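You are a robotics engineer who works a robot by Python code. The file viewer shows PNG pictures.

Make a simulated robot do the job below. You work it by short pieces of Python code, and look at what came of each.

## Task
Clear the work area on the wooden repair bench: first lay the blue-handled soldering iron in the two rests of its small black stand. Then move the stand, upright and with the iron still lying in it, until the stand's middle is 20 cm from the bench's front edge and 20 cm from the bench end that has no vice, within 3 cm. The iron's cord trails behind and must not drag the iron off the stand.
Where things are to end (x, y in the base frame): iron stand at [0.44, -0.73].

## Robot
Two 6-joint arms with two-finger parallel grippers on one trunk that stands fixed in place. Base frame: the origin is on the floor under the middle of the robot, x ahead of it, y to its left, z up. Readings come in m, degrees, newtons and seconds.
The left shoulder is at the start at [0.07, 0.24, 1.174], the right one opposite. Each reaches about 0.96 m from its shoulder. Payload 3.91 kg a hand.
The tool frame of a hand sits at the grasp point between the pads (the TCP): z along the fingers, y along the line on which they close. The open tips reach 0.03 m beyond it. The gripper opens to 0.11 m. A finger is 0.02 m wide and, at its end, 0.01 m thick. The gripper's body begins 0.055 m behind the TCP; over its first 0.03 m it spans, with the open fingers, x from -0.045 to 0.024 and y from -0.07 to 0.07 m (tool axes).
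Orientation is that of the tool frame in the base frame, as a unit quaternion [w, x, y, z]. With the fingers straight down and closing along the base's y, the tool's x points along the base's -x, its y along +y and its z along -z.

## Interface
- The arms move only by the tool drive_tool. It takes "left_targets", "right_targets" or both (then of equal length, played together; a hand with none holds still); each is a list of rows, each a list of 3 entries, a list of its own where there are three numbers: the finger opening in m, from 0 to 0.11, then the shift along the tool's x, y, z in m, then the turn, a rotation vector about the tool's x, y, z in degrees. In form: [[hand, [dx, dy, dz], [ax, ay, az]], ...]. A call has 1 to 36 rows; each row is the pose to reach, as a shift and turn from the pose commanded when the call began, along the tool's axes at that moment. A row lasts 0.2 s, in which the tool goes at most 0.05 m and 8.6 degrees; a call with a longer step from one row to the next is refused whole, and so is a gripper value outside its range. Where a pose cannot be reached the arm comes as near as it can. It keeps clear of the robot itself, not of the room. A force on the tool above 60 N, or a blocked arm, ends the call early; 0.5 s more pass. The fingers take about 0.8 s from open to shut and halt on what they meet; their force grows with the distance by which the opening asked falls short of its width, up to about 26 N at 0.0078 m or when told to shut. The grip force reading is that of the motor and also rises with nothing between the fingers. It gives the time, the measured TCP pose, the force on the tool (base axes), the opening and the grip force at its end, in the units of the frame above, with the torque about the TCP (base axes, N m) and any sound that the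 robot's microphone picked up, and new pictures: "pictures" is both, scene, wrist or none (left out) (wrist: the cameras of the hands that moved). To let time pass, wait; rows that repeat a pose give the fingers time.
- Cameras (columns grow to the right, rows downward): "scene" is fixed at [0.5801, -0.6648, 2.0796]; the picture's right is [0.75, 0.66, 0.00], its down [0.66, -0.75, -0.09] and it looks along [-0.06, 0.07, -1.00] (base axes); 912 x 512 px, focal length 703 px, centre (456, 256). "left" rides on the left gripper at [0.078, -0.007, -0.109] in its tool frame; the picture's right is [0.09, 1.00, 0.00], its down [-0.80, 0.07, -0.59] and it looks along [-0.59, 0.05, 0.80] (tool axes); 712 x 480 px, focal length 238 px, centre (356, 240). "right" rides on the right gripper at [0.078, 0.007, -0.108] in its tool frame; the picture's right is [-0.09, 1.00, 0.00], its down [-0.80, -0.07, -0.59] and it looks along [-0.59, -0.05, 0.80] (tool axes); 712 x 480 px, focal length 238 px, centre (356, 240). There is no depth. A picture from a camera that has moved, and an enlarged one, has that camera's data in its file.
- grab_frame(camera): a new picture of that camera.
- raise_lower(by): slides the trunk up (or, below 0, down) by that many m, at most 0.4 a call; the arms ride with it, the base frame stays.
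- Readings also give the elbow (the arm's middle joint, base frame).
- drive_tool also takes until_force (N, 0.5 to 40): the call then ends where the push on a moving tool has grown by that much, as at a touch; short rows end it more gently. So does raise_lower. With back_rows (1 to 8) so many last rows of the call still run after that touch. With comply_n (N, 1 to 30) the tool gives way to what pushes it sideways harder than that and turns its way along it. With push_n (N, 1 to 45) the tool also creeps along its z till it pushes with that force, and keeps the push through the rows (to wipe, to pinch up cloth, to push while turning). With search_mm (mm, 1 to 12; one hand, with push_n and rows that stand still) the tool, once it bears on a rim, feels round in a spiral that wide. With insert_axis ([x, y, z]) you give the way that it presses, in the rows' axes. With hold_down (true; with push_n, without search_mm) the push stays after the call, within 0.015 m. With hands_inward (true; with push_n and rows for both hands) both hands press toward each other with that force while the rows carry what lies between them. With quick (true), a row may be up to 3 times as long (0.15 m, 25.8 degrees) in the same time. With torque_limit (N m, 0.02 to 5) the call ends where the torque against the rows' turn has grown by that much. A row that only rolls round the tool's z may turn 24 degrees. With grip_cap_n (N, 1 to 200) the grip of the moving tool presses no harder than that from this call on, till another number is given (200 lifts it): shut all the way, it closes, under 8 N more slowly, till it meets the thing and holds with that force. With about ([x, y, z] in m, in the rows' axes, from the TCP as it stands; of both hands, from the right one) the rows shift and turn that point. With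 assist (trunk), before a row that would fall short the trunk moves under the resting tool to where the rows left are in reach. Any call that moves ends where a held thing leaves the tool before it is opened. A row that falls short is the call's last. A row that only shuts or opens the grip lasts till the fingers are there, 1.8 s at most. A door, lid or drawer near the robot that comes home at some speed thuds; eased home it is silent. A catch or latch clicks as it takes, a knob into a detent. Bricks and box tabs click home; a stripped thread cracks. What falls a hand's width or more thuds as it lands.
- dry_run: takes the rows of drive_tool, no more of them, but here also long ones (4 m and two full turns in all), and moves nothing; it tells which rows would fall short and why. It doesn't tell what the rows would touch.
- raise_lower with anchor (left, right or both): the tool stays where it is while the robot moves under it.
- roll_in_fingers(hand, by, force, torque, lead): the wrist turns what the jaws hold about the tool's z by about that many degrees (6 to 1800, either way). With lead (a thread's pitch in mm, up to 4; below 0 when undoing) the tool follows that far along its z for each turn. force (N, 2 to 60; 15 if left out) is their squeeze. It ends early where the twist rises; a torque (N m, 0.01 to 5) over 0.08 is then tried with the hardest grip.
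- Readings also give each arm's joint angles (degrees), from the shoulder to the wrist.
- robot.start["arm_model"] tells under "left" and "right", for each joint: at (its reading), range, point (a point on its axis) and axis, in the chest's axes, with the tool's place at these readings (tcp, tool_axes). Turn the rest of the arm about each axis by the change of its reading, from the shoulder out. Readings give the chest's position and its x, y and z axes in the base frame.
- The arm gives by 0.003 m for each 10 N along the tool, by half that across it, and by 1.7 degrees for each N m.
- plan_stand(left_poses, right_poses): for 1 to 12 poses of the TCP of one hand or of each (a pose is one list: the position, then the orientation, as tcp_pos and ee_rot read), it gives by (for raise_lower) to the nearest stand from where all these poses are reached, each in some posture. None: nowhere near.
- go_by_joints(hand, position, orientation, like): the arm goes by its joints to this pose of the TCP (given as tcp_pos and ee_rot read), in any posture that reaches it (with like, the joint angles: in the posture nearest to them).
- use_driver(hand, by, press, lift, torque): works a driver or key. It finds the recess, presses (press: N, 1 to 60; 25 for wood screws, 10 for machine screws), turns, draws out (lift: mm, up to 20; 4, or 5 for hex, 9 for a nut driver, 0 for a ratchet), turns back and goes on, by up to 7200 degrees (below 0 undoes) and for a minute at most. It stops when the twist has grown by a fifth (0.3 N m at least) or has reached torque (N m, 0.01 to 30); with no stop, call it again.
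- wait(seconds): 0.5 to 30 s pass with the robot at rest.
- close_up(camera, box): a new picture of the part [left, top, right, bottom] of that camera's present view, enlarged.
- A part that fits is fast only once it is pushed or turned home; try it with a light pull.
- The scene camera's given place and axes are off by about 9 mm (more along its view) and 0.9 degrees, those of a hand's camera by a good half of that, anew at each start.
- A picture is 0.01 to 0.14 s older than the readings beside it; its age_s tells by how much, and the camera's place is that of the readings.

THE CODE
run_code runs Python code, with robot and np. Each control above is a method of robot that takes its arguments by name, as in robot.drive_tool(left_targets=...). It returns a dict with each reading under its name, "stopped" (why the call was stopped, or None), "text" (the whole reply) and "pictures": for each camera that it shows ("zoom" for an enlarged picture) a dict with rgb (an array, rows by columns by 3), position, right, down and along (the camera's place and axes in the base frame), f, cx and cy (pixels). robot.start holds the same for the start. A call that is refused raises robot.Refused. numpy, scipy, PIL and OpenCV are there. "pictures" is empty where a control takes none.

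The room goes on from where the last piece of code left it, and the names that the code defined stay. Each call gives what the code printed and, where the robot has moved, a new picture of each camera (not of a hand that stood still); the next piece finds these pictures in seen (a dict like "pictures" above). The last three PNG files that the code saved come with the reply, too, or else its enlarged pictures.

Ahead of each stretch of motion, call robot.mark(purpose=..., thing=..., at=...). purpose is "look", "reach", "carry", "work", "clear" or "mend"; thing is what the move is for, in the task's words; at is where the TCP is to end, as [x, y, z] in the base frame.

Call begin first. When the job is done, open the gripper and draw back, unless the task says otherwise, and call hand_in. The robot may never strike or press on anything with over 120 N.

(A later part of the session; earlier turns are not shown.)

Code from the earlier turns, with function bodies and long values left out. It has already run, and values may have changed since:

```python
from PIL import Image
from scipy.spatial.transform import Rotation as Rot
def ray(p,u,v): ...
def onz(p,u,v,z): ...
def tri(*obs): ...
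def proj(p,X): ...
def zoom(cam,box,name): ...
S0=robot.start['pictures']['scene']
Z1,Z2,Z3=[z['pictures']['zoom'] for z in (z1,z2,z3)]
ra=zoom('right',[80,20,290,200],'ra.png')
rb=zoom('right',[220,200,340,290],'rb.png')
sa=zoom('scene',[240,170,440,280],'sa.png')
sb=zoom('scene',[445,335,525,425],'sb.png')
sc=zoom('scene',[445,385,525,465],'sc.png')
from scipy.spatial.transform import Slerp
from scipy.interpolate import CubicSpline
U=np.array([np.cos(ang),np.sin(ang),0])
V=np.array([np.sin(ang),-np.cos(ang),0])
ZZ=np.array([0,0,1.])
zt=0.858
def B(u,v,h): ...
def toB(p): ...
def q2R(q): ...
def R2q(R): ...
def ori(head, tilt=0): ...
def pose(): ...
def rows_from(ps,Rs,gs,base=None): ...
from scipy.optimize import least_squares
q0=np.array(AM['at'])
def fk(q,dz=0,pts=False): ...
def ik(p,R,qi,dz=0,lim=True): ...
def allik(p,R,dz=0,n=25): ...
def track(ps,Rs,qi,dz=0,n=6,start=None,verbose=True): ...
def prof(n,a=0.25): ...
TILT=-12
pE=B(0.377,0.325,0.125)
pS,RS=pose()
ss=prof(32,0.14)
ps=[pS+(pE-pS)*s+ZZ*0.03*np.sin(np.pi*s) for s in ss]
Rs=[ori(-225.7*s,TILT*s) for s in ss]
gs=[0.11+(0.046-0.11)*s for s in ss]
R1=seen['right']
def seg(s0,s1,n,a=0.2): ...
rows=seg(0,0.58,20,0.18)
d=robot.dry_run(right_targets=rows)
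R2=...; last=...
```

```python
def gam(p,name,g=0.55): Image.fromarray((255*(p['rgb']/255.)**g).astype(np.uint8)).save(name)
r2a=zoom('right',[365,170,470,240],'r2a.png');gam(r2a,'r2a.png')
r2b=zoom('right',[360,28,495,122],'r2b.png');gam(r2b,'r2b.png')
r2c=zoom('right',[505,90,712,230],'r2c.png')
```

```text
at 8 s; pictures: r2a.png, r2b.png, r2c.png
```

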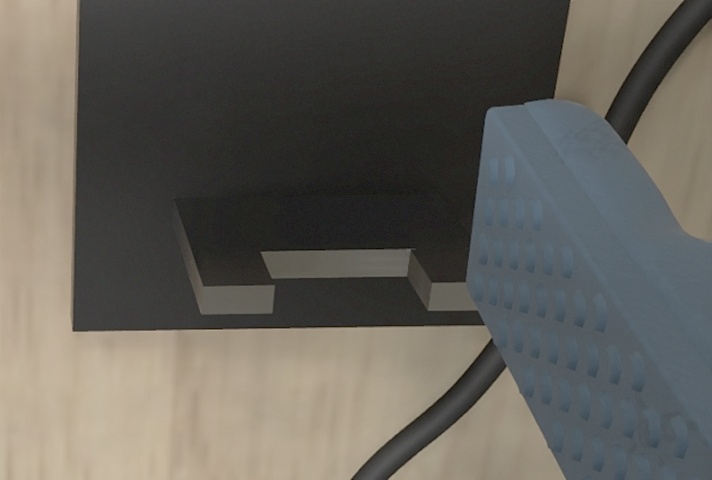

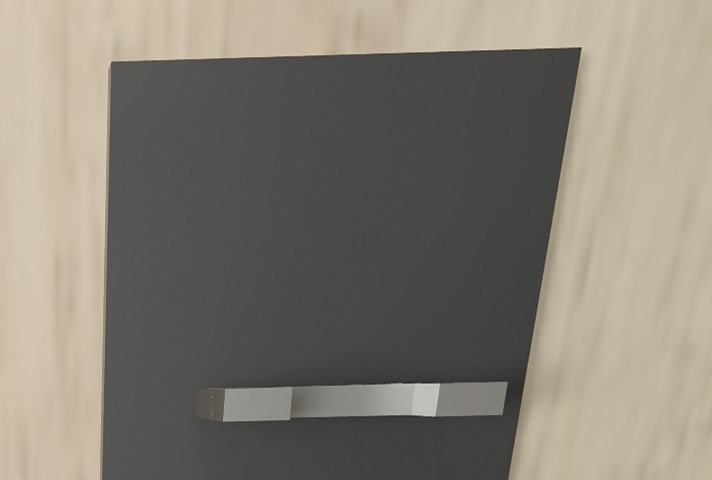

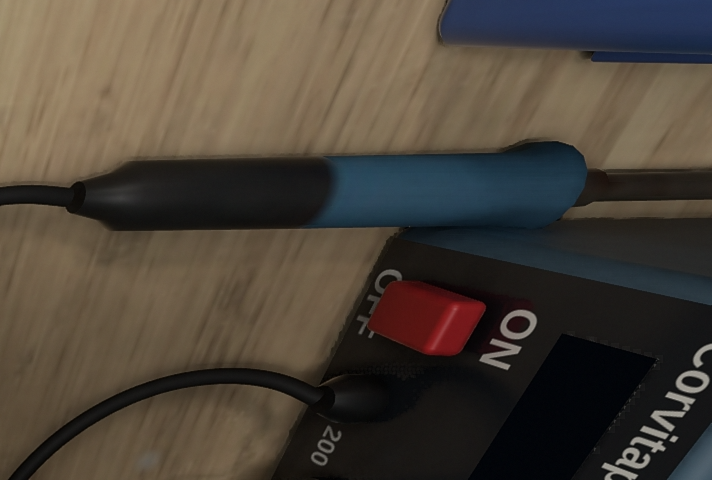

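```python
for h in (0.0,0.004,0.008,0.012):
    a,b,c=[toB(onz(*o,zt+h)) for o in [(r2a,75,331),(r2b,111,62),(r2b,582,47)]]
    print(h,a,b,c,np.linalg.norm(a-b),np.linalg.norm(b-c))
print('iron rear',toB(onz(r2c,78,197,zt+0.009)),'mid',toB(onz(r2c,315,192,zt+0.01)))
rows=seg(0.58,1,16,0.22)
d=robot.dry_run(right_targets=rows);print(d['text'])
if 'fall short' not in d['text']:
    last=robot.drive_tool(right_targets=rows);print(last['text'])
    R3=robot.grab_frame(camera='right')['pictures']['right']
    r3a=zoom('right',[180,20,540,270],'r3a.png')
    r3b=zoom('right',[260,140,450,275],'r3b.png')
```

```text
0.0 [0.2994 0.1508 0.    ] [0.4643 0.148  0.    ] [0.4655 0.2253 0.    ] 0.16493556446655588 0.07725274960075876
0.004 [0.3012 0.1505 0.004 ] [0.4636 0.1478 0.004 ] [0.4647 0.2238 0.004 ] 0.16238632853971582 0.07605873492377639
0.008 [0.303  0.1502 0.008 ] [0.4628 0.1475 0.008 ] [0.464  0.2224 0.008 ] 0.15983709261287563 0.074864720246794
0.012 [0.3048 0.1499 0.012 ] [0.4621 0.1472 0.012 ] [0.4632 0.2209 0.012 ] 0.1572878566860355 0.07367070556981152
iron rear [0.3793 0.2955 0.009 ] mid [0.3804 0.3609 0.01  ]
every row is in reach
time_s: 11.9
left_tcp_pos: [0.4507, 0.3777, 0.877]
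left_ee_rot: [-0.001, -0.001, 1.0, 0.001]
left_ft_force: [0.5, -0.2, 0.0]
left_moment: [0.01, -0.01, -0.05]
left_opening: 0.1101
left_gripper_force: 0.0
left_joint angles: [-15.9, 144.5, 0.0, 121.7, 133.0, -49.9, 23.6]
left_elbow: [0.1782, 0.4764, 1.2899]
right_tcp_pos: [0.6583, -0.6991, 0.9811]
right_ee_rot: [0.04, 0.917, -0.385, 0.093]
right_ft_force: [-0.5, 0.7, -0.4]
right_moment: [-0.03, 0.01, 0.03]
right_opening: 0.0481
right_gripper_force: 0.0
right_joint angles: [-45.7, 141.3, 0.0, 42.6, -29.9, 74.0, 18.8]
right_elbow: [0.3152, -0.4953, 1.1814]
right joints allow a turn about the tool's z of: [150.0, -190.0]
trunk travel left (down, up): [-0.469, 0.471]
chest position: [0.0037, -0.0012, 0.974]
chest axes: [[1.0, 0.0, -0.0029], [0.0, 1.0, 0.0006], [0.0029, -0.0006, 1.0]]
at 12 s; pictures: scene, right, r3a.png, r3b.png
```

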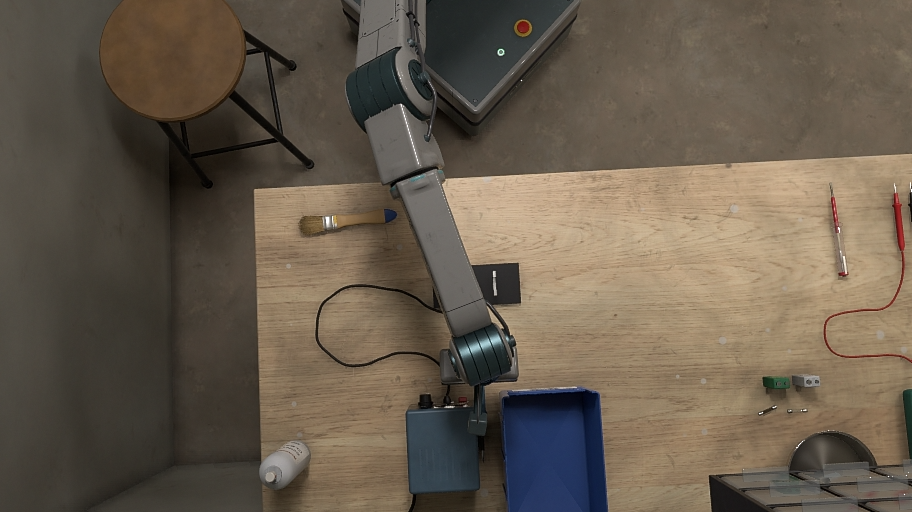

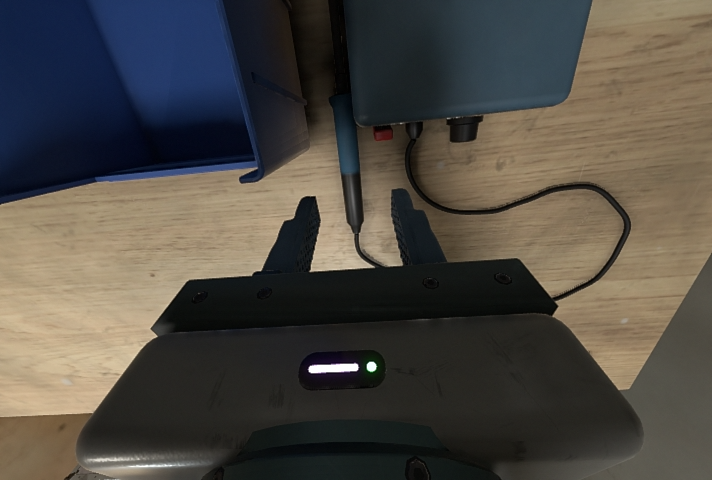

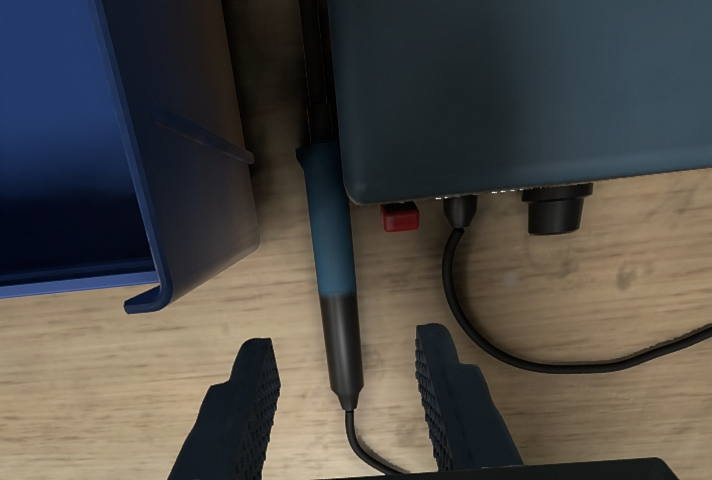

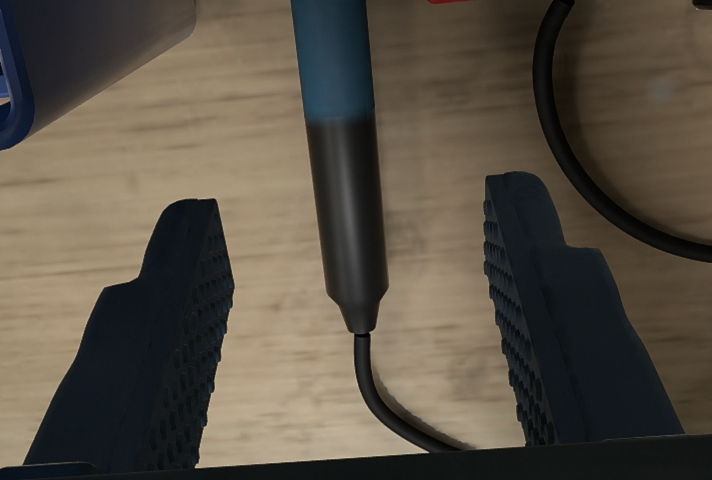

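```python
import cv2
# the pose of the tool for a wrist picture follows from the nominal mount
pT,RT=pose()
def camR(p): return Rot.from_matrix(np.array([p['right'],p['down'],p['along']]).T)
Mrot=RT.inv()*camR(R3);Mpos=RT.inv().apply(R3['position']-pT);print(Mpos)
def toolpose(p):
    Rt=camR(p)*Mrot.inv();return p['position']-Rt.apply(Mpos),Rt
def corr(p,x):
    sc_=p['position'][2]>2
    e=x[6:12] if sc_ else x[0:6]
    Rc=camR(p);M=(Rc*Rot.from_rotvec(e[3:])).as_matrix()
    q=dict(p);q['position']=p['position']+Rc.apply(e[:3]);q['right'],q['down'],q['along']=M.T;return q
obs={
 'corner':(1,[(sa,65,94),(ra,137,55)]),
 'spot1':(1,[(sa,222,443),(ra,208,349)]),
 'spot2':(1,[(sa,727,358),(rb,169,39),(R2,343,257.5)]),
 'spot3':(1,[(Z3,650,21),(rb,700,75),(R2,213,112)]),
 'spot4':(1,[(sb,143,256),(r2c,149,463),(r3b,662,90)]),
 'brush':(0,[(sa,718,210),(ra,549,443),(R1,200,260)]),
 'c1':(0,[(Z1,147,143),(r2a,75,331)]),
 'c2':(0,[(Z1,703,113),(r2b,111,62),(rb,569,372)]),
 'c3':(0,[(Z1,720,373),(r2b,582,47)]),
 'r1a':(0,[(Z1,229,185),(r2a,203,286)]),
 'r1b':(0,[(Z1,231,222),(r2a,275,285)]),
 'r1c':(0,[(Z1,236,303),(r2a,431,282)]),
 'r2a':(0,[(Z1,554,167.5),(r2b,225,388.5)]),
 'r2b':(0,[(Z1,556,204),(r2b,292,387)]),
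 'r2c':(0,[(Z1,562,285),(r2b,440,383)]),
 'r2d':(0,[(Z1,563.5,321),(r2b,508,381)]),
 'rear':(0,[(sb,409,54),(r2c,78,197),(r3b,362,331)]),
 'sw':(0,[(sb,351,359),(r2c,437,287),(r3a,384,227)]),
 'sock':(0,[(sb,241,345),(r2c,325,402),(r3a,460,228)]),
}
fing=[(r3b,215,199,[1,-1],0.0481),(r3b,234,287,[-1,-1],0.0481),(r3b,487,176,[1,1],0.0481),(r3b,485,267,[-1,1],0.0481),(rb,344,127,[-1,-1],0.1096),(r2a,487,108,[1,1],0.1059),(r2a,467,280,[-1,1],0.1059)]
def bundle(obs,fing,zfix=None,skip=()):
    names=[n for n in obs if n not in skip]
    X0=np.concatenate([tri(*obs[n][1])[0] for n in names])
    def res(x,v=False):
        r=[x[0:3]/0.004,x[3:6]/np.radians(0.4),x[6:9]/np.array([0.007,0.007,0.014]),x[9:12]/np.radians(0.7),[(x[13]-0.01)/0.002,x[14]/0.001,(x[15]-0.03)/0.002]]
        if zfix: r.append([(x[12]-zfix)/0.0005])
        for i,n in enumerate(names):
            X=x[16+3*i:19+3*i];rr=[]
            for p,a,b in obs[n][1]:
                f0=703.4 if p['position'][2]>2 else 238.1
                rr.append((proj(corr(p,x),X)-[a,b])*f0/p['f']/(0.4 if p['f']>f0*1.5 else 0.8))
            r+=rr
            if obs[n][0]: r.append([(X[2]-x[12])/0.0005])
            if v: print(n,toB(X),np.round(np.concatenate(rr),1))
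        for p,a,b,sg,op in fing:
            pt,Rt=toolpose(p);X=pt+Rt.apply([sg[0]*x[13],sg[1]*(op/2+x[14]),x[15]])
            r.append((proj(corr(p,x),X)-[a,b])*238.1/p['f']/0.8)
            if v: print('f',r[-1].round(1))
        return np.concatenate(r)
    s=least_squares(res,np.r_[np.zeros(12),zt,0.01,0,0.03,X0],x_scale=0.01,loss='soft_l1')
    res(s.x,True);sd=np.sqrt(np.diag(np.linalg.inv(s.jac.T@s.jac)))
    print(s.x[:16]);print(sd[:16]);return s.x,{n:s.x[16+3*i:19+3*i] for i,n in enumerate(names)}
XC,PTS=bundle(obs,fing,skip=('sw',))
```

```text
[ 0.0792  0.0074 -0.1091]
corner [0.0018 0.0013 0.0207] [-0.   0.4  0.2 -0.2]
spot1 [0.0597 0.1376 0.0207] [ 0.3  0.2 -0.  -0.3]
spot2 [0.2523 0.1121 0.0207] [ 0.4 -0.3 -0.4 -0.3  0.4 -0.2]
spot3 [ 0.4088 -0.0011  0.0204] [-0.5  0.4  0.1  1.  -1.   0.2]
spot4 [0.2965 0.3418 0.0207] [-0.8  0.2  0.1 -1.   0.2  0.2]
brush [0.2506 0.0555 0.023 ] [ 0.2 -0.3 -0.4  0.8  0.  -1.1]
c1 [0.3069 0.1497 0.0267] [-0. -0.  0. -0.]
c2 [0.4569 0.147  0.0272] [ 0.2 -0.5  0.3  0.2  0.5  0.1]
c3 [0.4583 0.2173 0.0267] [ 0.2 -0.1  0.   0.1]
r1a [0.3289 0.164  0.0605] [-0.1 -0.1  0.1 -0. ]
r1b [0.329  0.1736 0.0605] [-0.1 -0.2  0.1 -0.1]
r1c [0.3293 0.1946 0.0602] [-0.4 -0.4  0.2 -0.2]
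r2a [0.4142 0.1627 0.0599] [ 0.2  0.  -0.   0.1]
r2b [0.4143 0.1723 0.0601] [ 0.2  0.  -0.   0.1]
r2c [0.4147 0.1935 0.0601] [-0.1 -0.   0.  -0. ]
r2d [0.4149 0.2029 0.0607] [ 0.2  0.  -0.   0.1]
rear [0.3791 0.2844 0.0302] [ 0.3  0.1 -0.1  0.3 -0.2 -0. ]
sock [0.3254 0.3673 0.0401] [-0.4  0.4  0.1 -1.2  0.6  0.3]
f [-0.2 -0.3]
f [-0.5 -0.3]
f [-0.4  0.1]
f [ 0.2 -0. ]
f [-0.1 -0.1]
f [-0.3  0.4]
f [-0.5  1.2]
[ 0.0003  0.0041 -0.0017 -0.0009  0.0012 -0.0009 -0.0026 -0.0054 -0.0128
  0.0023  0.0015 -0.0153  0.8786  0.0096  0.001   0.0307]
[0.0004 0.0012 0.0021 0.0031 0.0014 0.0019 0.0057 0.0072 0.0032 0.006
 0.0047 0.0026 0.0026 0.0003 0.0004 0.0019]
at 12 s; pictures: none, as the robot has not moved
```

```python
zt=float(XC[12])
def P(p,a,b,h): return toB(onz(corr(p,XC),a,b,zt+h))
for n,o in dict(shl=(r3b,327,292),shr=(r3b,388,288),ml=(r3b,306,122),mr=(r3b,375,119),tl=(r3b,291,1),tr=(r3b,367,1),rear=(r3b,362,332),col=(r3a,297,148),colm=(r3a,322,143)).items(): print(n,P(*o,0.0095))
for n,(a,b) in dict(rear=(409,54),sh=(412,95),mid=(420,256),fl=(428,428),collar=(430,461)).items(): print('scene',n,P(sb,a,b,0.0095))
print('tip',P(sc,445,497,0.012))
for h in (0.022,0.024,0.026,0.028,0.03): print('notch floor',h,P(r2a,261,252,h),P(r2a,412,249,h))
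for h in (0.004,0.006,0.008): print('rest foot',h,P(r2a,175,199,h))
print('station top',toB(tri((corr(S0,XC),407,414),(corr(R3,XC),567,98),(corr(R2,XC),646,302))[0]))
print('switch',toB(tri((corr(sb,XC),351,359),(corr(r3a,XC),384,227),(corr(r2c,XC),437,287))[0]))
print('bin lip',toB(tri((corr(sb,XC),594,349),(corr(r3a,XC),125,307))[0]))
print('tcp',toB(pose()[0]))
```

```text
shl [0.3877 0.2967 0.0095]
shr [0.3708 0.2966 0.0095]
ml [0.3884 0.3428 0.0095]
mr [0.371  0.3421 0.0095]
tl [0.3889 0.3712 0.0095]
tr [0.3708 0.3697 0.0095]
rear [0.379  0.284  0.0095]
col [0.3911 0.4031 0.0095]
colm [0.3806 0.404  0.0095]
scene rear [0.3789 0.2843 0.0095]
scene sh [0.3793 0.2965 0.0095]
scene mid [0.3797 0.3441 0.0095]
scene fl [0.38   0.3945 0.0095]
scene collar [0.3802 0.4041 0.0095]
tip [0.3816 0.4806 0.012 ]
notch floor 0.022 [0.3266 0.1748 0.022 ] [0.3271 0.1966 0.022 ]
notch floor 0.024 [0.3274 0.1744 0.024 ] [0.3278 0.196  0.024 ]
notch floor 0.026 [0.3282 0.174  0.026 ] [0.3286 0.1954 0.026 ]
notch floor 0.028 [0.329  0.1736 0.028 ] [0.3294 0.1948 0.028 ]
notch floor 0.03 [0.3298 0.1733 0.03  ] [0.3302 0.1942 0.03  ]
rest foot 0.004 [0.3282 0.1644 0.004 ]
rest foot 0.006 [0.3289 0.1641 0.006 ]
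rest foot 0.008 [0.3296 0.1638 0.008 ]
station top [0.2612 0.3848 0.0838]
switch [0.3584 0.3712 0.0279]
bin lip [0.4222 0.3616 0.1238]
tcp [0.3761 0.3252 0.1025]
at 12 s; pictures: none, as the robot has not moved
```

```python
def line(p1,R1_,g0,g1,n,a=0.3,base=None):
    p0,R0_=base if base else pose();sl=Slerp([0,1],Rot.concatenate([R0_,R1_]));ss=prof(n,a)
    return [p0+(p1-p0)*s for s in ss],[sl(min(s,1)) for s in ss],[g0+(g1-g0)*s for s in ss]
def short(r):
    print('stopped',r['stopped'],'t',r['time_s'],'tcpB',toB(r['right_tcp_pos']),'F',r['right_ft_force'],'M',r['right_moment'],'open',r['right_opening'],'grip',r['right_gripper_force'],'q',r['right_joint angles'])
    for l in r['text'].split('\n'):
        if not l.startswith(('left','right_','time','trunk','chest','right joints')): print('   ',l)
TILT=-15
pG=B(0.380,0.332,0.0335);RG_=ori(135.1,TILT)
robot.mark(purpose='reach',thing='blue-handled soldering iron',at=[float(a) for a in pG])
rows=rows_from(*line(pG,RG_,0.046,0.040,9))
d=robot.dry_run(right_targets=rows);print(d['text'])
if 'fall short' not in d['text']:
    last=robot.drive_tool(right_targets=rows,until_force=4);short(last)
    r4=zoom('right',[220,60,490,270],'r4.png')
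```

```text
every row is in reach
stopped None t 15.4 tcpB [0.3788 0.3325 0.0349] F [0.4, -0.1, 0.6] M [0.03, 0.02, -0.01] open 0.0389 grip 0.0 q [-47.4, 139.3, 0.0, 50.6, -32.7, 61.7, 22.0]
at 15 s; pictures: scene, right, r4.png
```

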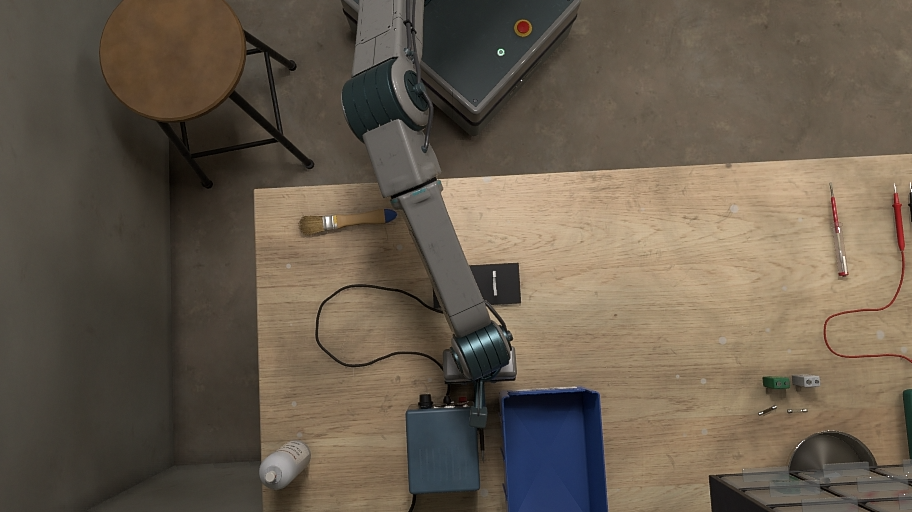

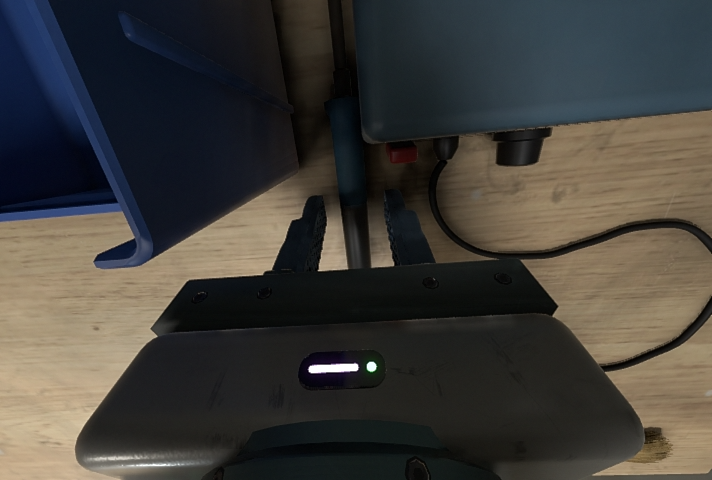

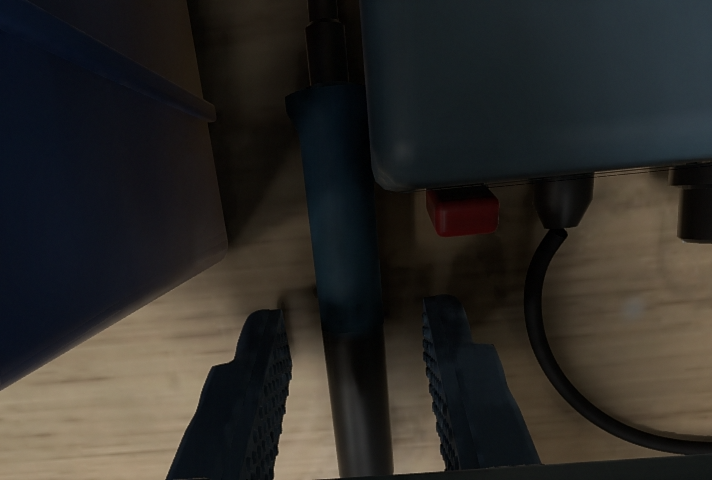

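```python
obs['spot4'][1].append((r4,633,306));obs['sock'][1].append((r4,562,227))
import io,contextlib
with contextlib.redirect_stdout(io.StringIO()): XC,PTS=bundle(obs,fing,skip=('sw',))
print(XC[:16]);zt=float(XC[12])
p,R=pose();print(toB(p))
dzz=float(np.clip(0.0338-toB(p)[2],-0.002,0))
p1=p+U*0.001+ZZ*dzz
last=robot.drive_tool(right_targets=rows_from([p1,p1,p1],[R]*3,[0.03,0.0,0.0]));short(last)
r5=zoom('right',[220,60,490,270],'r5.png');gam(r5,'r5.png')
```

```text
[ 0.0005  0.0026 -0.0011 -0.0043  0.0004 -0.0019 -0.0013 -0.0053 -0.0108
  0.0023  0.0006 -0.0167  0.8777  0.0097  0.0012  0.0325]
[0.3788 0.3325 0.0358]
stopped None t 16.4 tcpB [0.3808 0.3334 0.0332] F [0.5, -0.6, 1.1] M [-0.08, -0.08, 0.03] open 0.0165 grip 26.4 q [-47.1, 139.3, 0.0, 51.4, -33.3, 60.8, 22.6]
at 16 s; pictures: scene, right, r5.png
```

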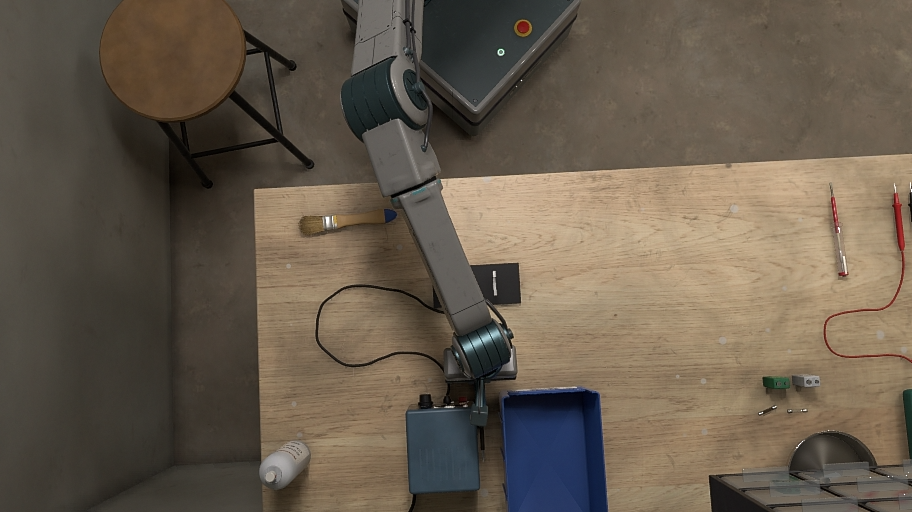

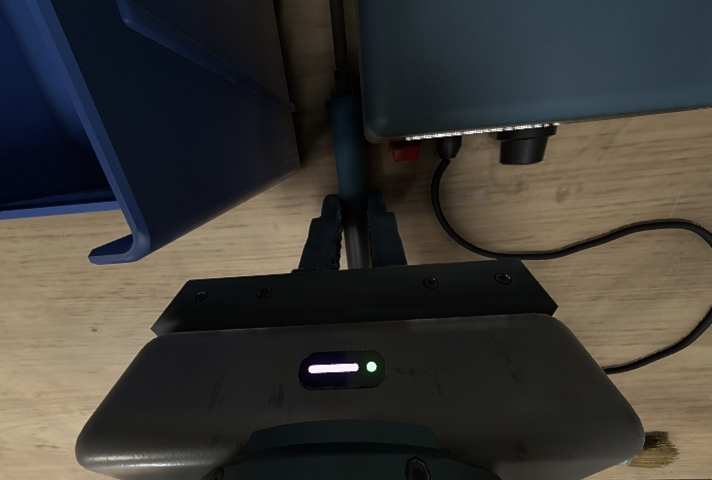

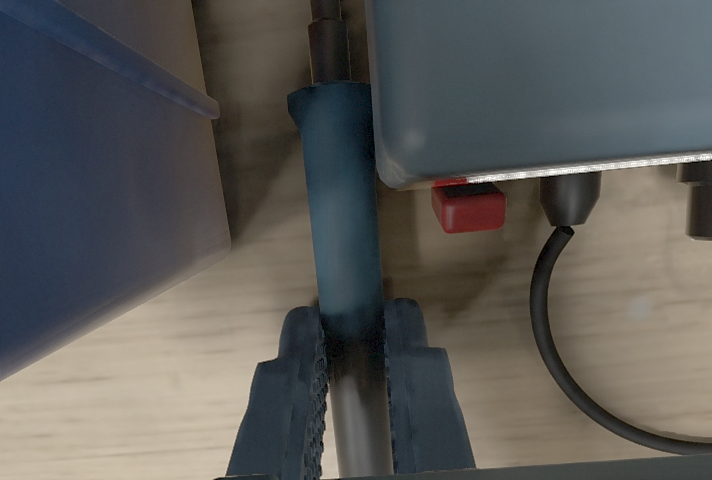

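```python
from scipy.linalg import solve as lsolve
import time
pGr,RGr=pose()
cpx=[(627,386),(625,358),(605,334),(570,319),(535,311),(505,295),(475,277),(440,266),(400,260),(360,257),(325,265),(295,287),(278,310),(271,345),(272,380),(295,408),(325,430),(355,436),(395,429),(430,414),(465,407),(505,410),(540,428),(560,460),(564,485),(561,505)]
hh=[0.009,0.007,0.004]+[0.0025]*19+[0.004,0.01,0.016,0.02]
cp=np.array([P(Z3,a,b,h) for (a,b),h in zip(cpx,hh)])
sl_=np.r_[0,np.cumsum(np.linalg.norm(np.diff(cp,axis=0),axis=1))];print('length',sl_[-1])
N=48;X0c=CubicSpline(sl_,cp)(np.linspace(0,sl_[-1],N));L=np.linalg.norm(np.diff(X0c,axis=0),axis=1).mean()
D2=np.diff(np.eye(N),2,axis=0);KB=np.kron(D2.T@D2,np.eye(3))
def boxsd(X,c,hf,yaw=0):
    Rm=Rot.from_euler('z',yaw,degrees=True).as_matrix();Y=(X-c)@Rm;q=np.abs(Y)-hf;qp=np.maximum(q,0);o=np.linalg.norm(qp,axis=1)
    n=np.where(o[:,None]>0,qp/np.maximum(o,1e-12)[:,None],np.eye(3)[q.argmax(1)])*np.sign(Y)
    return o+np.minimum(q.max(1),0),n@Rm.T
def step(X,rear,dirn,boxes,Lg,mu,Nf,clamp=True):
    kb=Lg**3/L**3;ks=3e3;kc=300.;r=0.0025;eps=2e-4
    Xp=X.copy();X=X.copy();X[0]=rear
    fx=[0,N-1,N-2]
    if clamp: X[1]=rear+dirn*L;fx.append(1)
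    free=np.ones((N,3),bool);free[fx]=False;free=free.ravel()
    def EG(X,H=False):
        x=X.ravel();g=(kb*KB@x).reshape(N,3);E=0.5*kb*((D2@X)**2).sum()+L*X[:,2].sum();g[:,2]+=L
        e=np.diff(X,axis=0);le=np.linalg.norm(e,axis=1);t=e/le[:,None];E+=0.5*ks*((le-L)**2).sum();f=ks*(le-L)[:,None]*t;g[1:]+=f;g[:-1]-=f
        Hd=np.zeros((N,3,3));nf=None
        for b in boxes:
            d,n=boxsd(X,*b);pen=np.maximum(r-d,0);E+=0.5*kc*(pen**2).sum();g-=kc*pen[:,None]*n
            if nf is None: nf=kc*pen
            Hd+=kc*(pen>0)[:,None,None]*n[:,:,None]*n[:,None,:]
        dx=(X-Xp)[:,:2];s=np.sqrt((dx**2).sum(1)+eps**2);E+=(mu*Nf*s).sum();g[:,:2]+=(mu*Nf/s)[:,None]*dx
        E+=0.5*0.02*((X-Xp)**2).sum();g+=0.02*(X-Xp)
        if not H: return E
        Hd[:,0,0]+=mu*Nf/s;Hd[:,1,1]+=mu*Nf/s;Hd+=0.02*np.eye(3)
        tt=t[:,:,None]*t[:,None,:];He=ks*(tt+np.maximum(1-L/le,0)[:,None,None]*(np.eye(3)-tt))
        Hd[1:]+=He;Hd[:-1]+=He;Hm=(kb*KB).reshape(N,3,N,3).copy();i=np.arange(N)
        Hm[i,:,i,:]+=Hd;Hm[i[:-1],:,i[1:],:]-=He;Hm[i[1:],:,i[:-1],:]-=He
        return E,g,Hm.reshape(3*N,3*N),nf
    for it in range(14):
        E,g,Hm,nf=EG(X,True);d=np.zeros(3*N);d[free]=-np.linalg.solve(Hm[np.ix_(free,free)],g.ravel()[free]);d=d.reshape(N,3)
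        m=np.abs(d).max()
        if m<2e-5: break
        a=min(1,0.004/m)
        while a>1e-3 and EG(X+a*d)>E: a*=0.5
        X=X+a*d
    return X,0.5*Nf+0.5*np.minimum(nf,0.15)
TB=(np.array([1,0.35,-0.02]),np.array([1,0.35,0.02]));ST=(np.array([0.311,0.45,0.04]),np.array([0.057,0.07,0.045]))
def standb(c,yaw=0):
    Rm=Rot.from_euler('z',yaw,degrees=True)
    return [(c+[0,0,0.003],np.array([0.075,0.035,0.003]),yaw),(c+Rm.apply([-0.055,0,0.017]),np.array([0.004,0.02,0.011]),yaw)]
SC=np.array([0.3826,0.1835,0])
def run(X,keys,Lg,mu,clamp=True):
    # keys: rear(3), cord heading (deg, from +u to +v), stand centre(3), stand yaw
    Nf=np.full(N,L);out=[]
    for a,b in zip(keys[:-1],keys[1:]):
        a=np.array(a,float);b=np.array(b,float);n=int(max(np.linalg.norm(b[:3]-a[:3])/0.003,abs(b[3]-a[3])/3,1))
        for s in np.linspace(0,1,n+1)[1:]:
            k=a+(b-a)*s;X,Nf=step(X,k[:3],np.array([np.cos(np.radians(k[3])),np.sin(np.radians(k[3])),0]),[TB,ST]+standb(k[4:7],k[7]),Lg,mu,Nf,clamp)
        out.append(X.copy())
    return out
def draw(Xs,stands,title=''):
    im=np.full((330,420,3),255,np.uint8);f=lambda p:np.int32(np.c_[(p[:,0]+0.1)*700,(p[:,1]+0.02)*700])
    cv2.polylines(im,[f(np.array([[0.5,0],[0,0],[0,0.5]]))],False,(0,0,0));cv2.polylines(im,[f(np.array([[0.08,0.06],[0.25,0.055]]))],False,(200,150,50),12)
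    for c,y in stands: cv2.polylines(im,[f(c+Rot.from_euler('z',y,degrees=True).apply(np.array([[1,1,0],[1,-1,0],[-1,-1,0],[-1,1,0]])*[0.075,0.035,0]))],True,(90,90,90))
    for X,c in zip(Xs,[(190,190,190),(0,160,0),(0,0,255),(255,0,0),(200,0,200)]): cv2.polylines(im,[f(X)],False,c,2)
    cv2.putText(im,title,(5,320),0,0.5,(0,0,0));return im
t0=time.time();ims=[]
for Lg in (0.03,0.05,0.08):
    keys=[[0.379,0.284,0.009,270,*SC,0],[0.38,0.25,0.15,265,*SC,0],[0.315,0.19,0.13,180,*SC,0],[0.309,0.184,0.037,180,*SC,0],[0.126,0.2,0.037,180,0.2,0.2,0,0]]
    o=run(X0c,keys,Lg,0.7);ims.append(draw([X0c,o[0],o[2],o[3]],[(SC,0),(np.array([0.2,0.2,0]),0)],f'high Lg {Lg}'))
    print(time.time()-t0)
Image.fromarray(np.hstack(ims)).save('sim.png')
```

```text
length 0.6701973550544504
2.4108190536499023
4.890384197235107
6.93025803565979
at 16 s; pictures: sim.png
```

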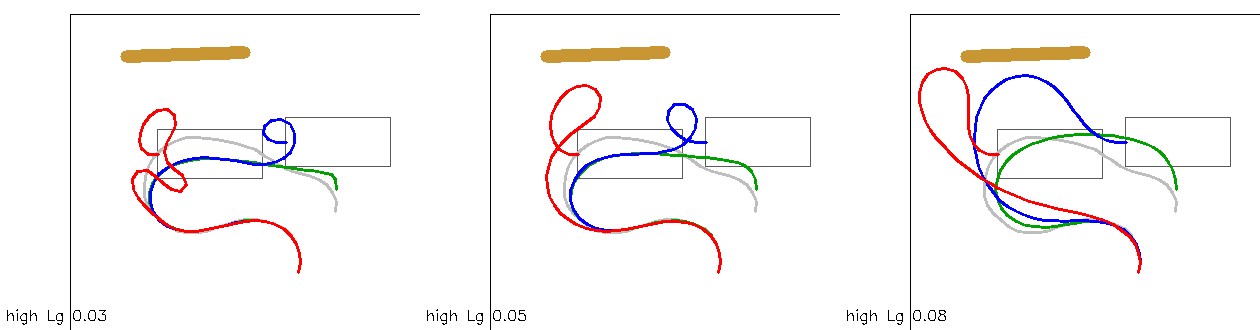

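```python
robot.mark(purpose='carry',thing='blue-handled soldering iron',at=[float(a) for a in B(0.358,0.1835,0.061)])
p,R=pose();ss=prof(10,0.4)
ps=[p+ZZ*0.10*s-V*0.045*(0.5*s+0.5*s*s)+U*0.004*np.sin(np.pi/2*min(1,3*s)) for s in ss]
last=robot.drive_tool(right_targets=rows_from(ps,[R]*10,[0.0]*10));short(last)
r6=zoom('right',[220,20,490,270],'r6.png');gam(r6,'r6.png')
s6=zoom('scene',[290,240,560,420],'s6.png')
```

```text
stopped None t 18.9 tcpB [0.3848 0.2884 0.1336] F [-0.1, 0.4, -1.0] M [-0.01, -0.01, 0.0] open 0.0165 grip 25.9 q [-34.2, 141.1, 0.0, 57.5, -38.5, 68.7, 27.0]
at 19 s; pictures: scene, right, r6.png, s6.png
```

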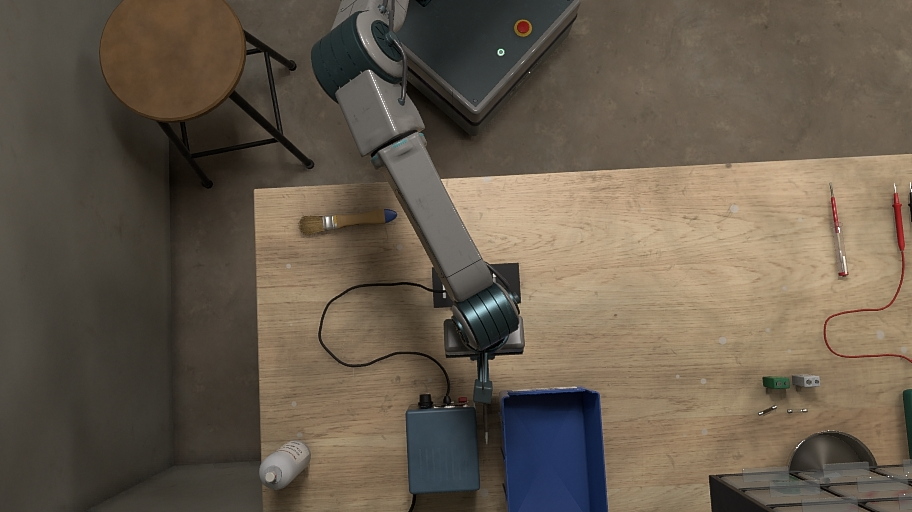

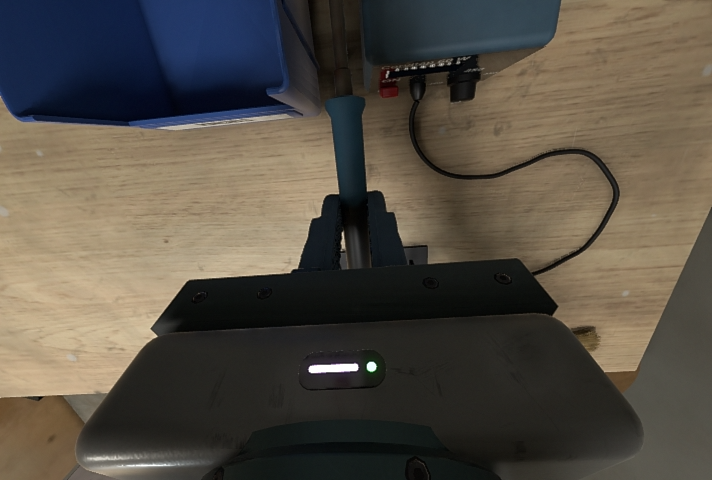

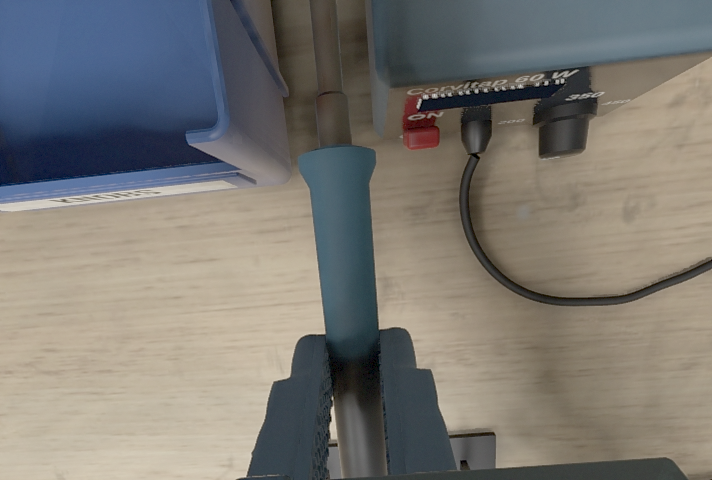

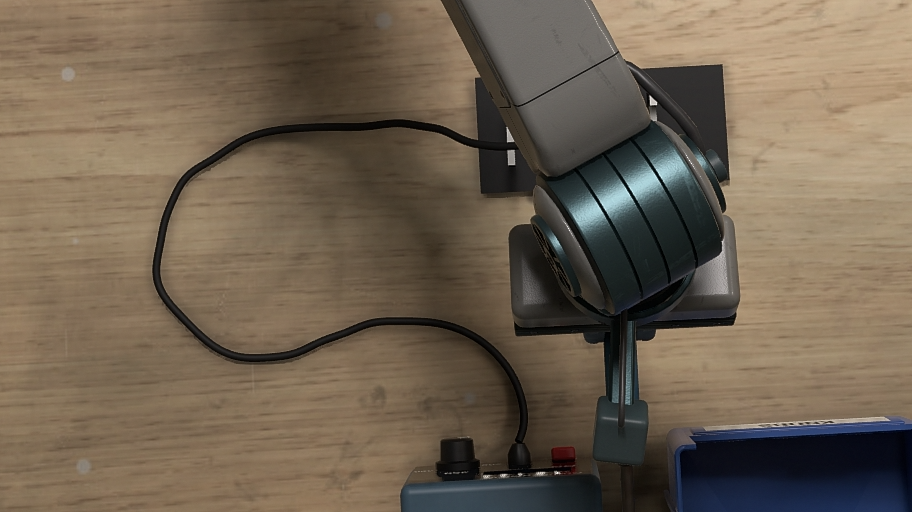

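```python
print([proj(corr(s6,XC),PTS[n]) for n in ('c1','c2','c3')])
GP=RGr.inv().apply(B(0.3808,0.340,0.0098)-pGr);print('grasp pt in tool',GP)
p,R=pose();g=toB(p+R.apply(GP))
K=np.array([[*g,0],[0.350,0.245,0.116,17],[0.328,0.208,0.112,40],[0.326,0.189,0.095,66],[0.348,0.184,0.072,90]])
cs=CubicSpline([0,0.27,0.53,0.77,1],K);kk=cs(prof(17,0.22))
Rs=[ori(135.1+k[3],TILT) for k in kk];ps=[B(*k[:3])-R_.apply(GP) for k,R_ in zip(kk,Rs)]
tips=np.array([k[:2]+0.142*np.array([np.sin(np.radians(k[3]+.8)),np.cos(np.radians(k[3]+.8))]) for k in kk])
print('bin clearance',np.hypot(np.maximum(0.41-tips[:,0],0),np.maximum(0.36-tips[:,1],0)).round(3))
rows=rows_from(ps,Rs,[0.0]*len(ps))
d=robot.dry_run(right_targets=rows);print(d['text'])
if 'fall short' not in d['text']:
    last=robot.drive_tool(right_targets=rows);short(last)
    r7=zoom('right',[200,55,520,275],'r7.png');gam(r7,'r7.png')
    s7=zoom('scene',[250,190,570,420],'s7.png')
```

```text
[array([475.0647,  77.5969]), array([722.2853,  63.442 ]), array([729.9921, 179.939 ])]
grasp pt in tool [0.0001 0.0002 0.0243]
bin clearance [0.023 0.024 0.024 0.022 0.019 0.013 0.01  0.026 0.047 0.068 0.09  0.113
 0.135 0.156 0.17  0.177 0.178]
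every row is in reach
stopped None t 22.6 tcpB [0.342  0.1846 0.0957] F [0.0, 1.0, -1.2] M [0.03, -0.01, 0.01] open 0.0165 grip 26.2 q [-14.2, 124.4, 0.0, 78.1, -41.2, 73.9, -57.5]
at 23 s; pictures: scene, right, r7.png, s7.png
```

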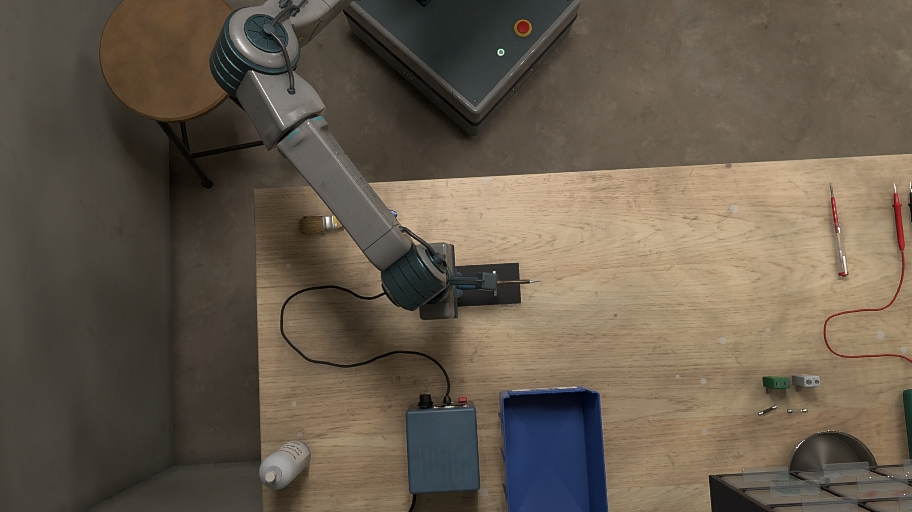

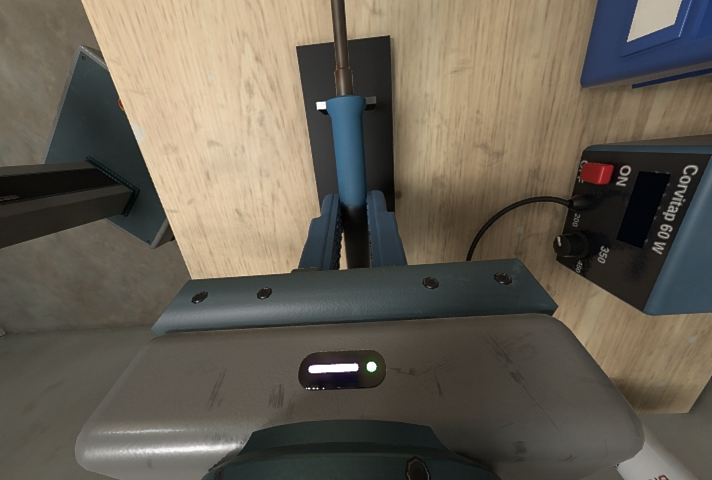

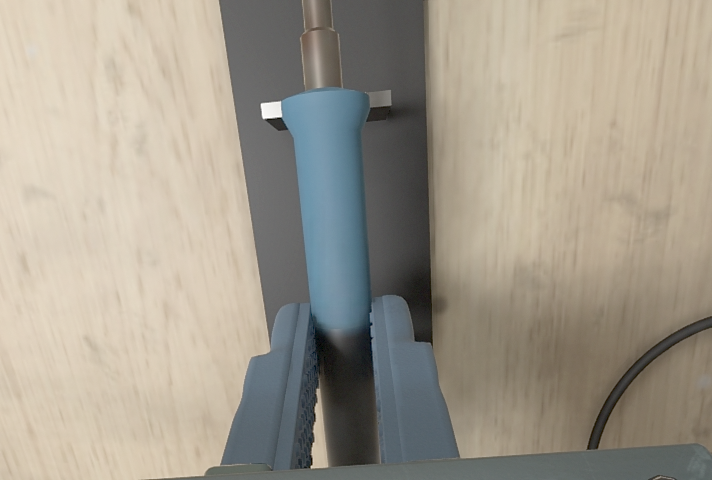

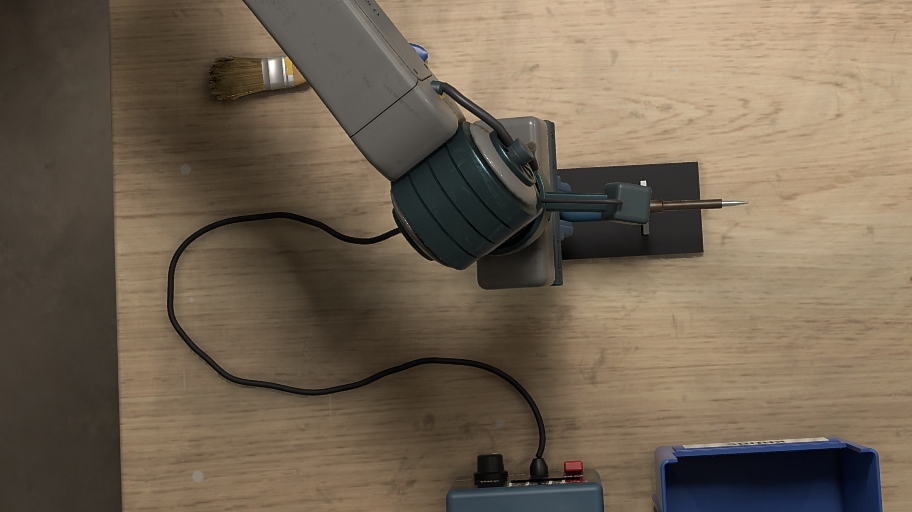

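```python
r7b=zoom('right',[275,25,420,123],'r7b.png');gam(r7b,'r7b.png')
s7b=zoom('scene',[440,250,560,318],'s7b.png')
```

```text
at 23 s; pictures: r7b.png, s7b.png
```

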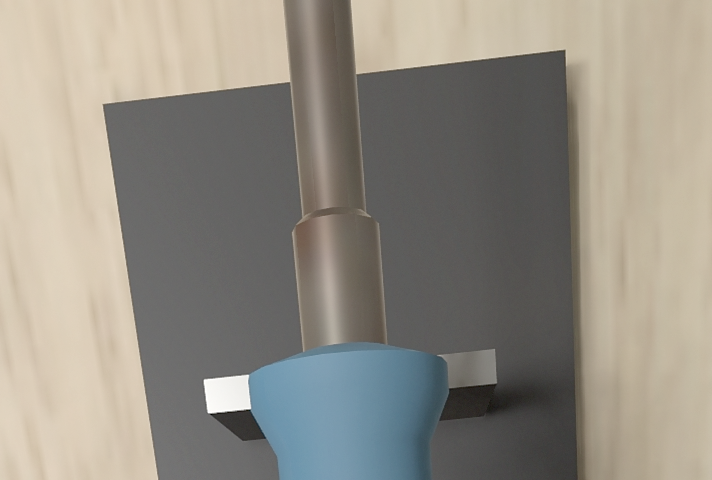

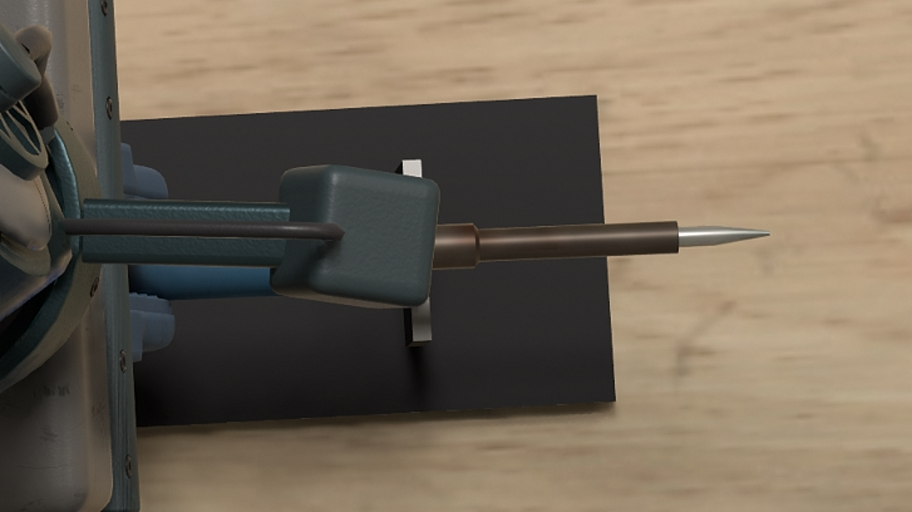

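```python
obs['c2'][1].append((r7b,103,104));obs['c3'][1].append((r7b,565,50));obs['r2a'][1].append((r7b,204,379.5));obs['r2d'][1].append((r7b,495,349))
with contextlib.redirect_stdout(io.StringIO()): XC,PTS=bundle(obs,fing,skip=('sw',))
print(XC[:16]);zt=float(XC[12])
for n in ('c1','c2','c3','r1a','r1b','r1c','r2a','r2b','r2c','r2d','rear'): print(n,toB(PTS[n]))
print('now r2a,r2d',P(r7b,204,379.5,0.04),P(r7b,495,349,0.04),P(r7b,207,414,0.04))
print('c2,c3',P(r7b,103,104,0.006),P(r7b,565,50,0.006),'edges',P(r7,269,345,0.006),P(r7,432,340,0.006))
p,R=pose();g=toB(p+R.apply(GP));print('grasp',g)
h=g[2]
for n,o in dict(cl=(r7b,249,378),cr=(r7b,448,360),fl=(r7b,277,460),fr=(r7b,431,445),ml=(r7,312,310),mr=(r7,371,305),nl=(r7b,292,232),nr=(r7b,379,223),sh=(r7b,317,0)).items(): print(n,P(*o,h))
print('scene tip',P(s7b,771,233,h),'nut',P(s7b,477,245,h),' before: nut',P(sc,431,248,0.011),'tip',P(sc,445,497,0.012),'collar',P(sb,430,461,0.01),'flare',P(sb,428,428,0.01),'shoulder',P(sb,412,95,0.009))
print('nut tri',toB(tri((corr(s7b,XC),477,245),(corr(r7b,XC),335.5,227.5))[0]))
```

```text
[ 0.0006  0.0027 -0.0007 -0.0037  0.0001 -0.0017 -0.0004 -0.0065 -0.0102
  0.0014 -0.0002 -0.0172  0.8774  0.0096  0.0011  0.0325]
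c1 [0.3071 0.1496 0.0061]
c2 [0.4567 0.1468 0.0079]
c3 [0.4581 0.2164 0.0077]
r1a [0.3292 0.164  0.0399]
r1b [0.3293 0.1736 0.0399]
r1c [0.3297 0.1945 0.0397]
r2a [0.4144 0.1624 0.041 ]
r2b [0.4145 0.1721 0.0403]
r2c [0.4149 0.1932 0.04  ]
r2d [0.4151 0.2024 0.0412]
rear [0.3792 0.2844 0.009 ]
now r2a,r2d [0.4145 0.1622 0.04  ] [0.4153 0.2024 0.04  ] [0.4103 0.1621 0.04  ]
c2,c3 [0.4573 0.1464 0.006 ] [0.4586 0.2164 0.006 ] edges [0.3288 0.1485 0.006 ] [0.3266 0.2187 0.006 ]
grasp [0.3484 0.1847 0.0726]
cl [0.4092 0.1724 0.0726]
cr [0.4094 0.195  0.0726]
fl [0.4007 0.1747 0.0726]
fr [0.401  0.1926 0.0726]
ml [0.356  0.1753 0.0726]
mr [0.3563 0.1925 0.0726]
nl [0.4227 0.1787 0.0726]
nr [0.4228 0.1882 0.0726]
sh [0.4424 0.1833 0.0726]
scene tip [0.487  0.1832 0.0726] nut [0.4236 0.1835 0.0726]  before: nut [0.3814 0.4163 0.011 ] tip [0.3824 0.4801 0.012 ] collar [0.3808 0.4036 0.01  ] flare [0.3806 0.394  0.01  ] shoulder [0.3797 0.2962 0.009 ]
nut tri [0.4239 0.1833 0.068 ]
at 23 s; pictures: none, as the robot has not moved
```

```python
p,R=pose();Rn=Rot.from_euler('z',0.6,degrees=True)*R
offs=[(0.003,-0.002),(0.008,-0.007),(0.013,-0.013),(0.0155,-0.019),(0.016,-0.025),(0.016,-0.030),(0.016,-0.033),(0.016,-0.035),(0.016,-0.0365),(0.016,-0.038),(0.016,-0.039)]
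ps=[p+U*a+ZZ*b-V*0.001*min(1,a/0.013) for a,b in offs]
last=robot.drive_tool(right_targets=rows_from(ps,[Rn]*len(ps),[0.0]*len(ps)),until_force=2.5);short(last)
r8=zoom('right',[200,55,520,275],'r8.png');gam(r8,'r8.png')
s8=zoom('scene',[440,250,560,318],'s8.png')
```

```text
stopped stopped in row 9 (right hand): the force on the tool changed by as much as was asked; the commanded pose now lies on the row's line, as far along as the tool got t 25.2 tcpB [0.357  0.184  0.0624] F [0.1, -0.2, 0.1] M [0.02, 0.02, -0.01] open 0.0165 grip 26.2 q [-17.8, 124.7, 0.0, 80.1, -40.4, 69.4, -58.0]
    stopped in row 9 (right hand): the force on the tool changed by as much as was asked; the commanded pose now lies on the row's line, as far along as the tool got
at 25 s; pictures: scene, right, r8.png, s8.png
```

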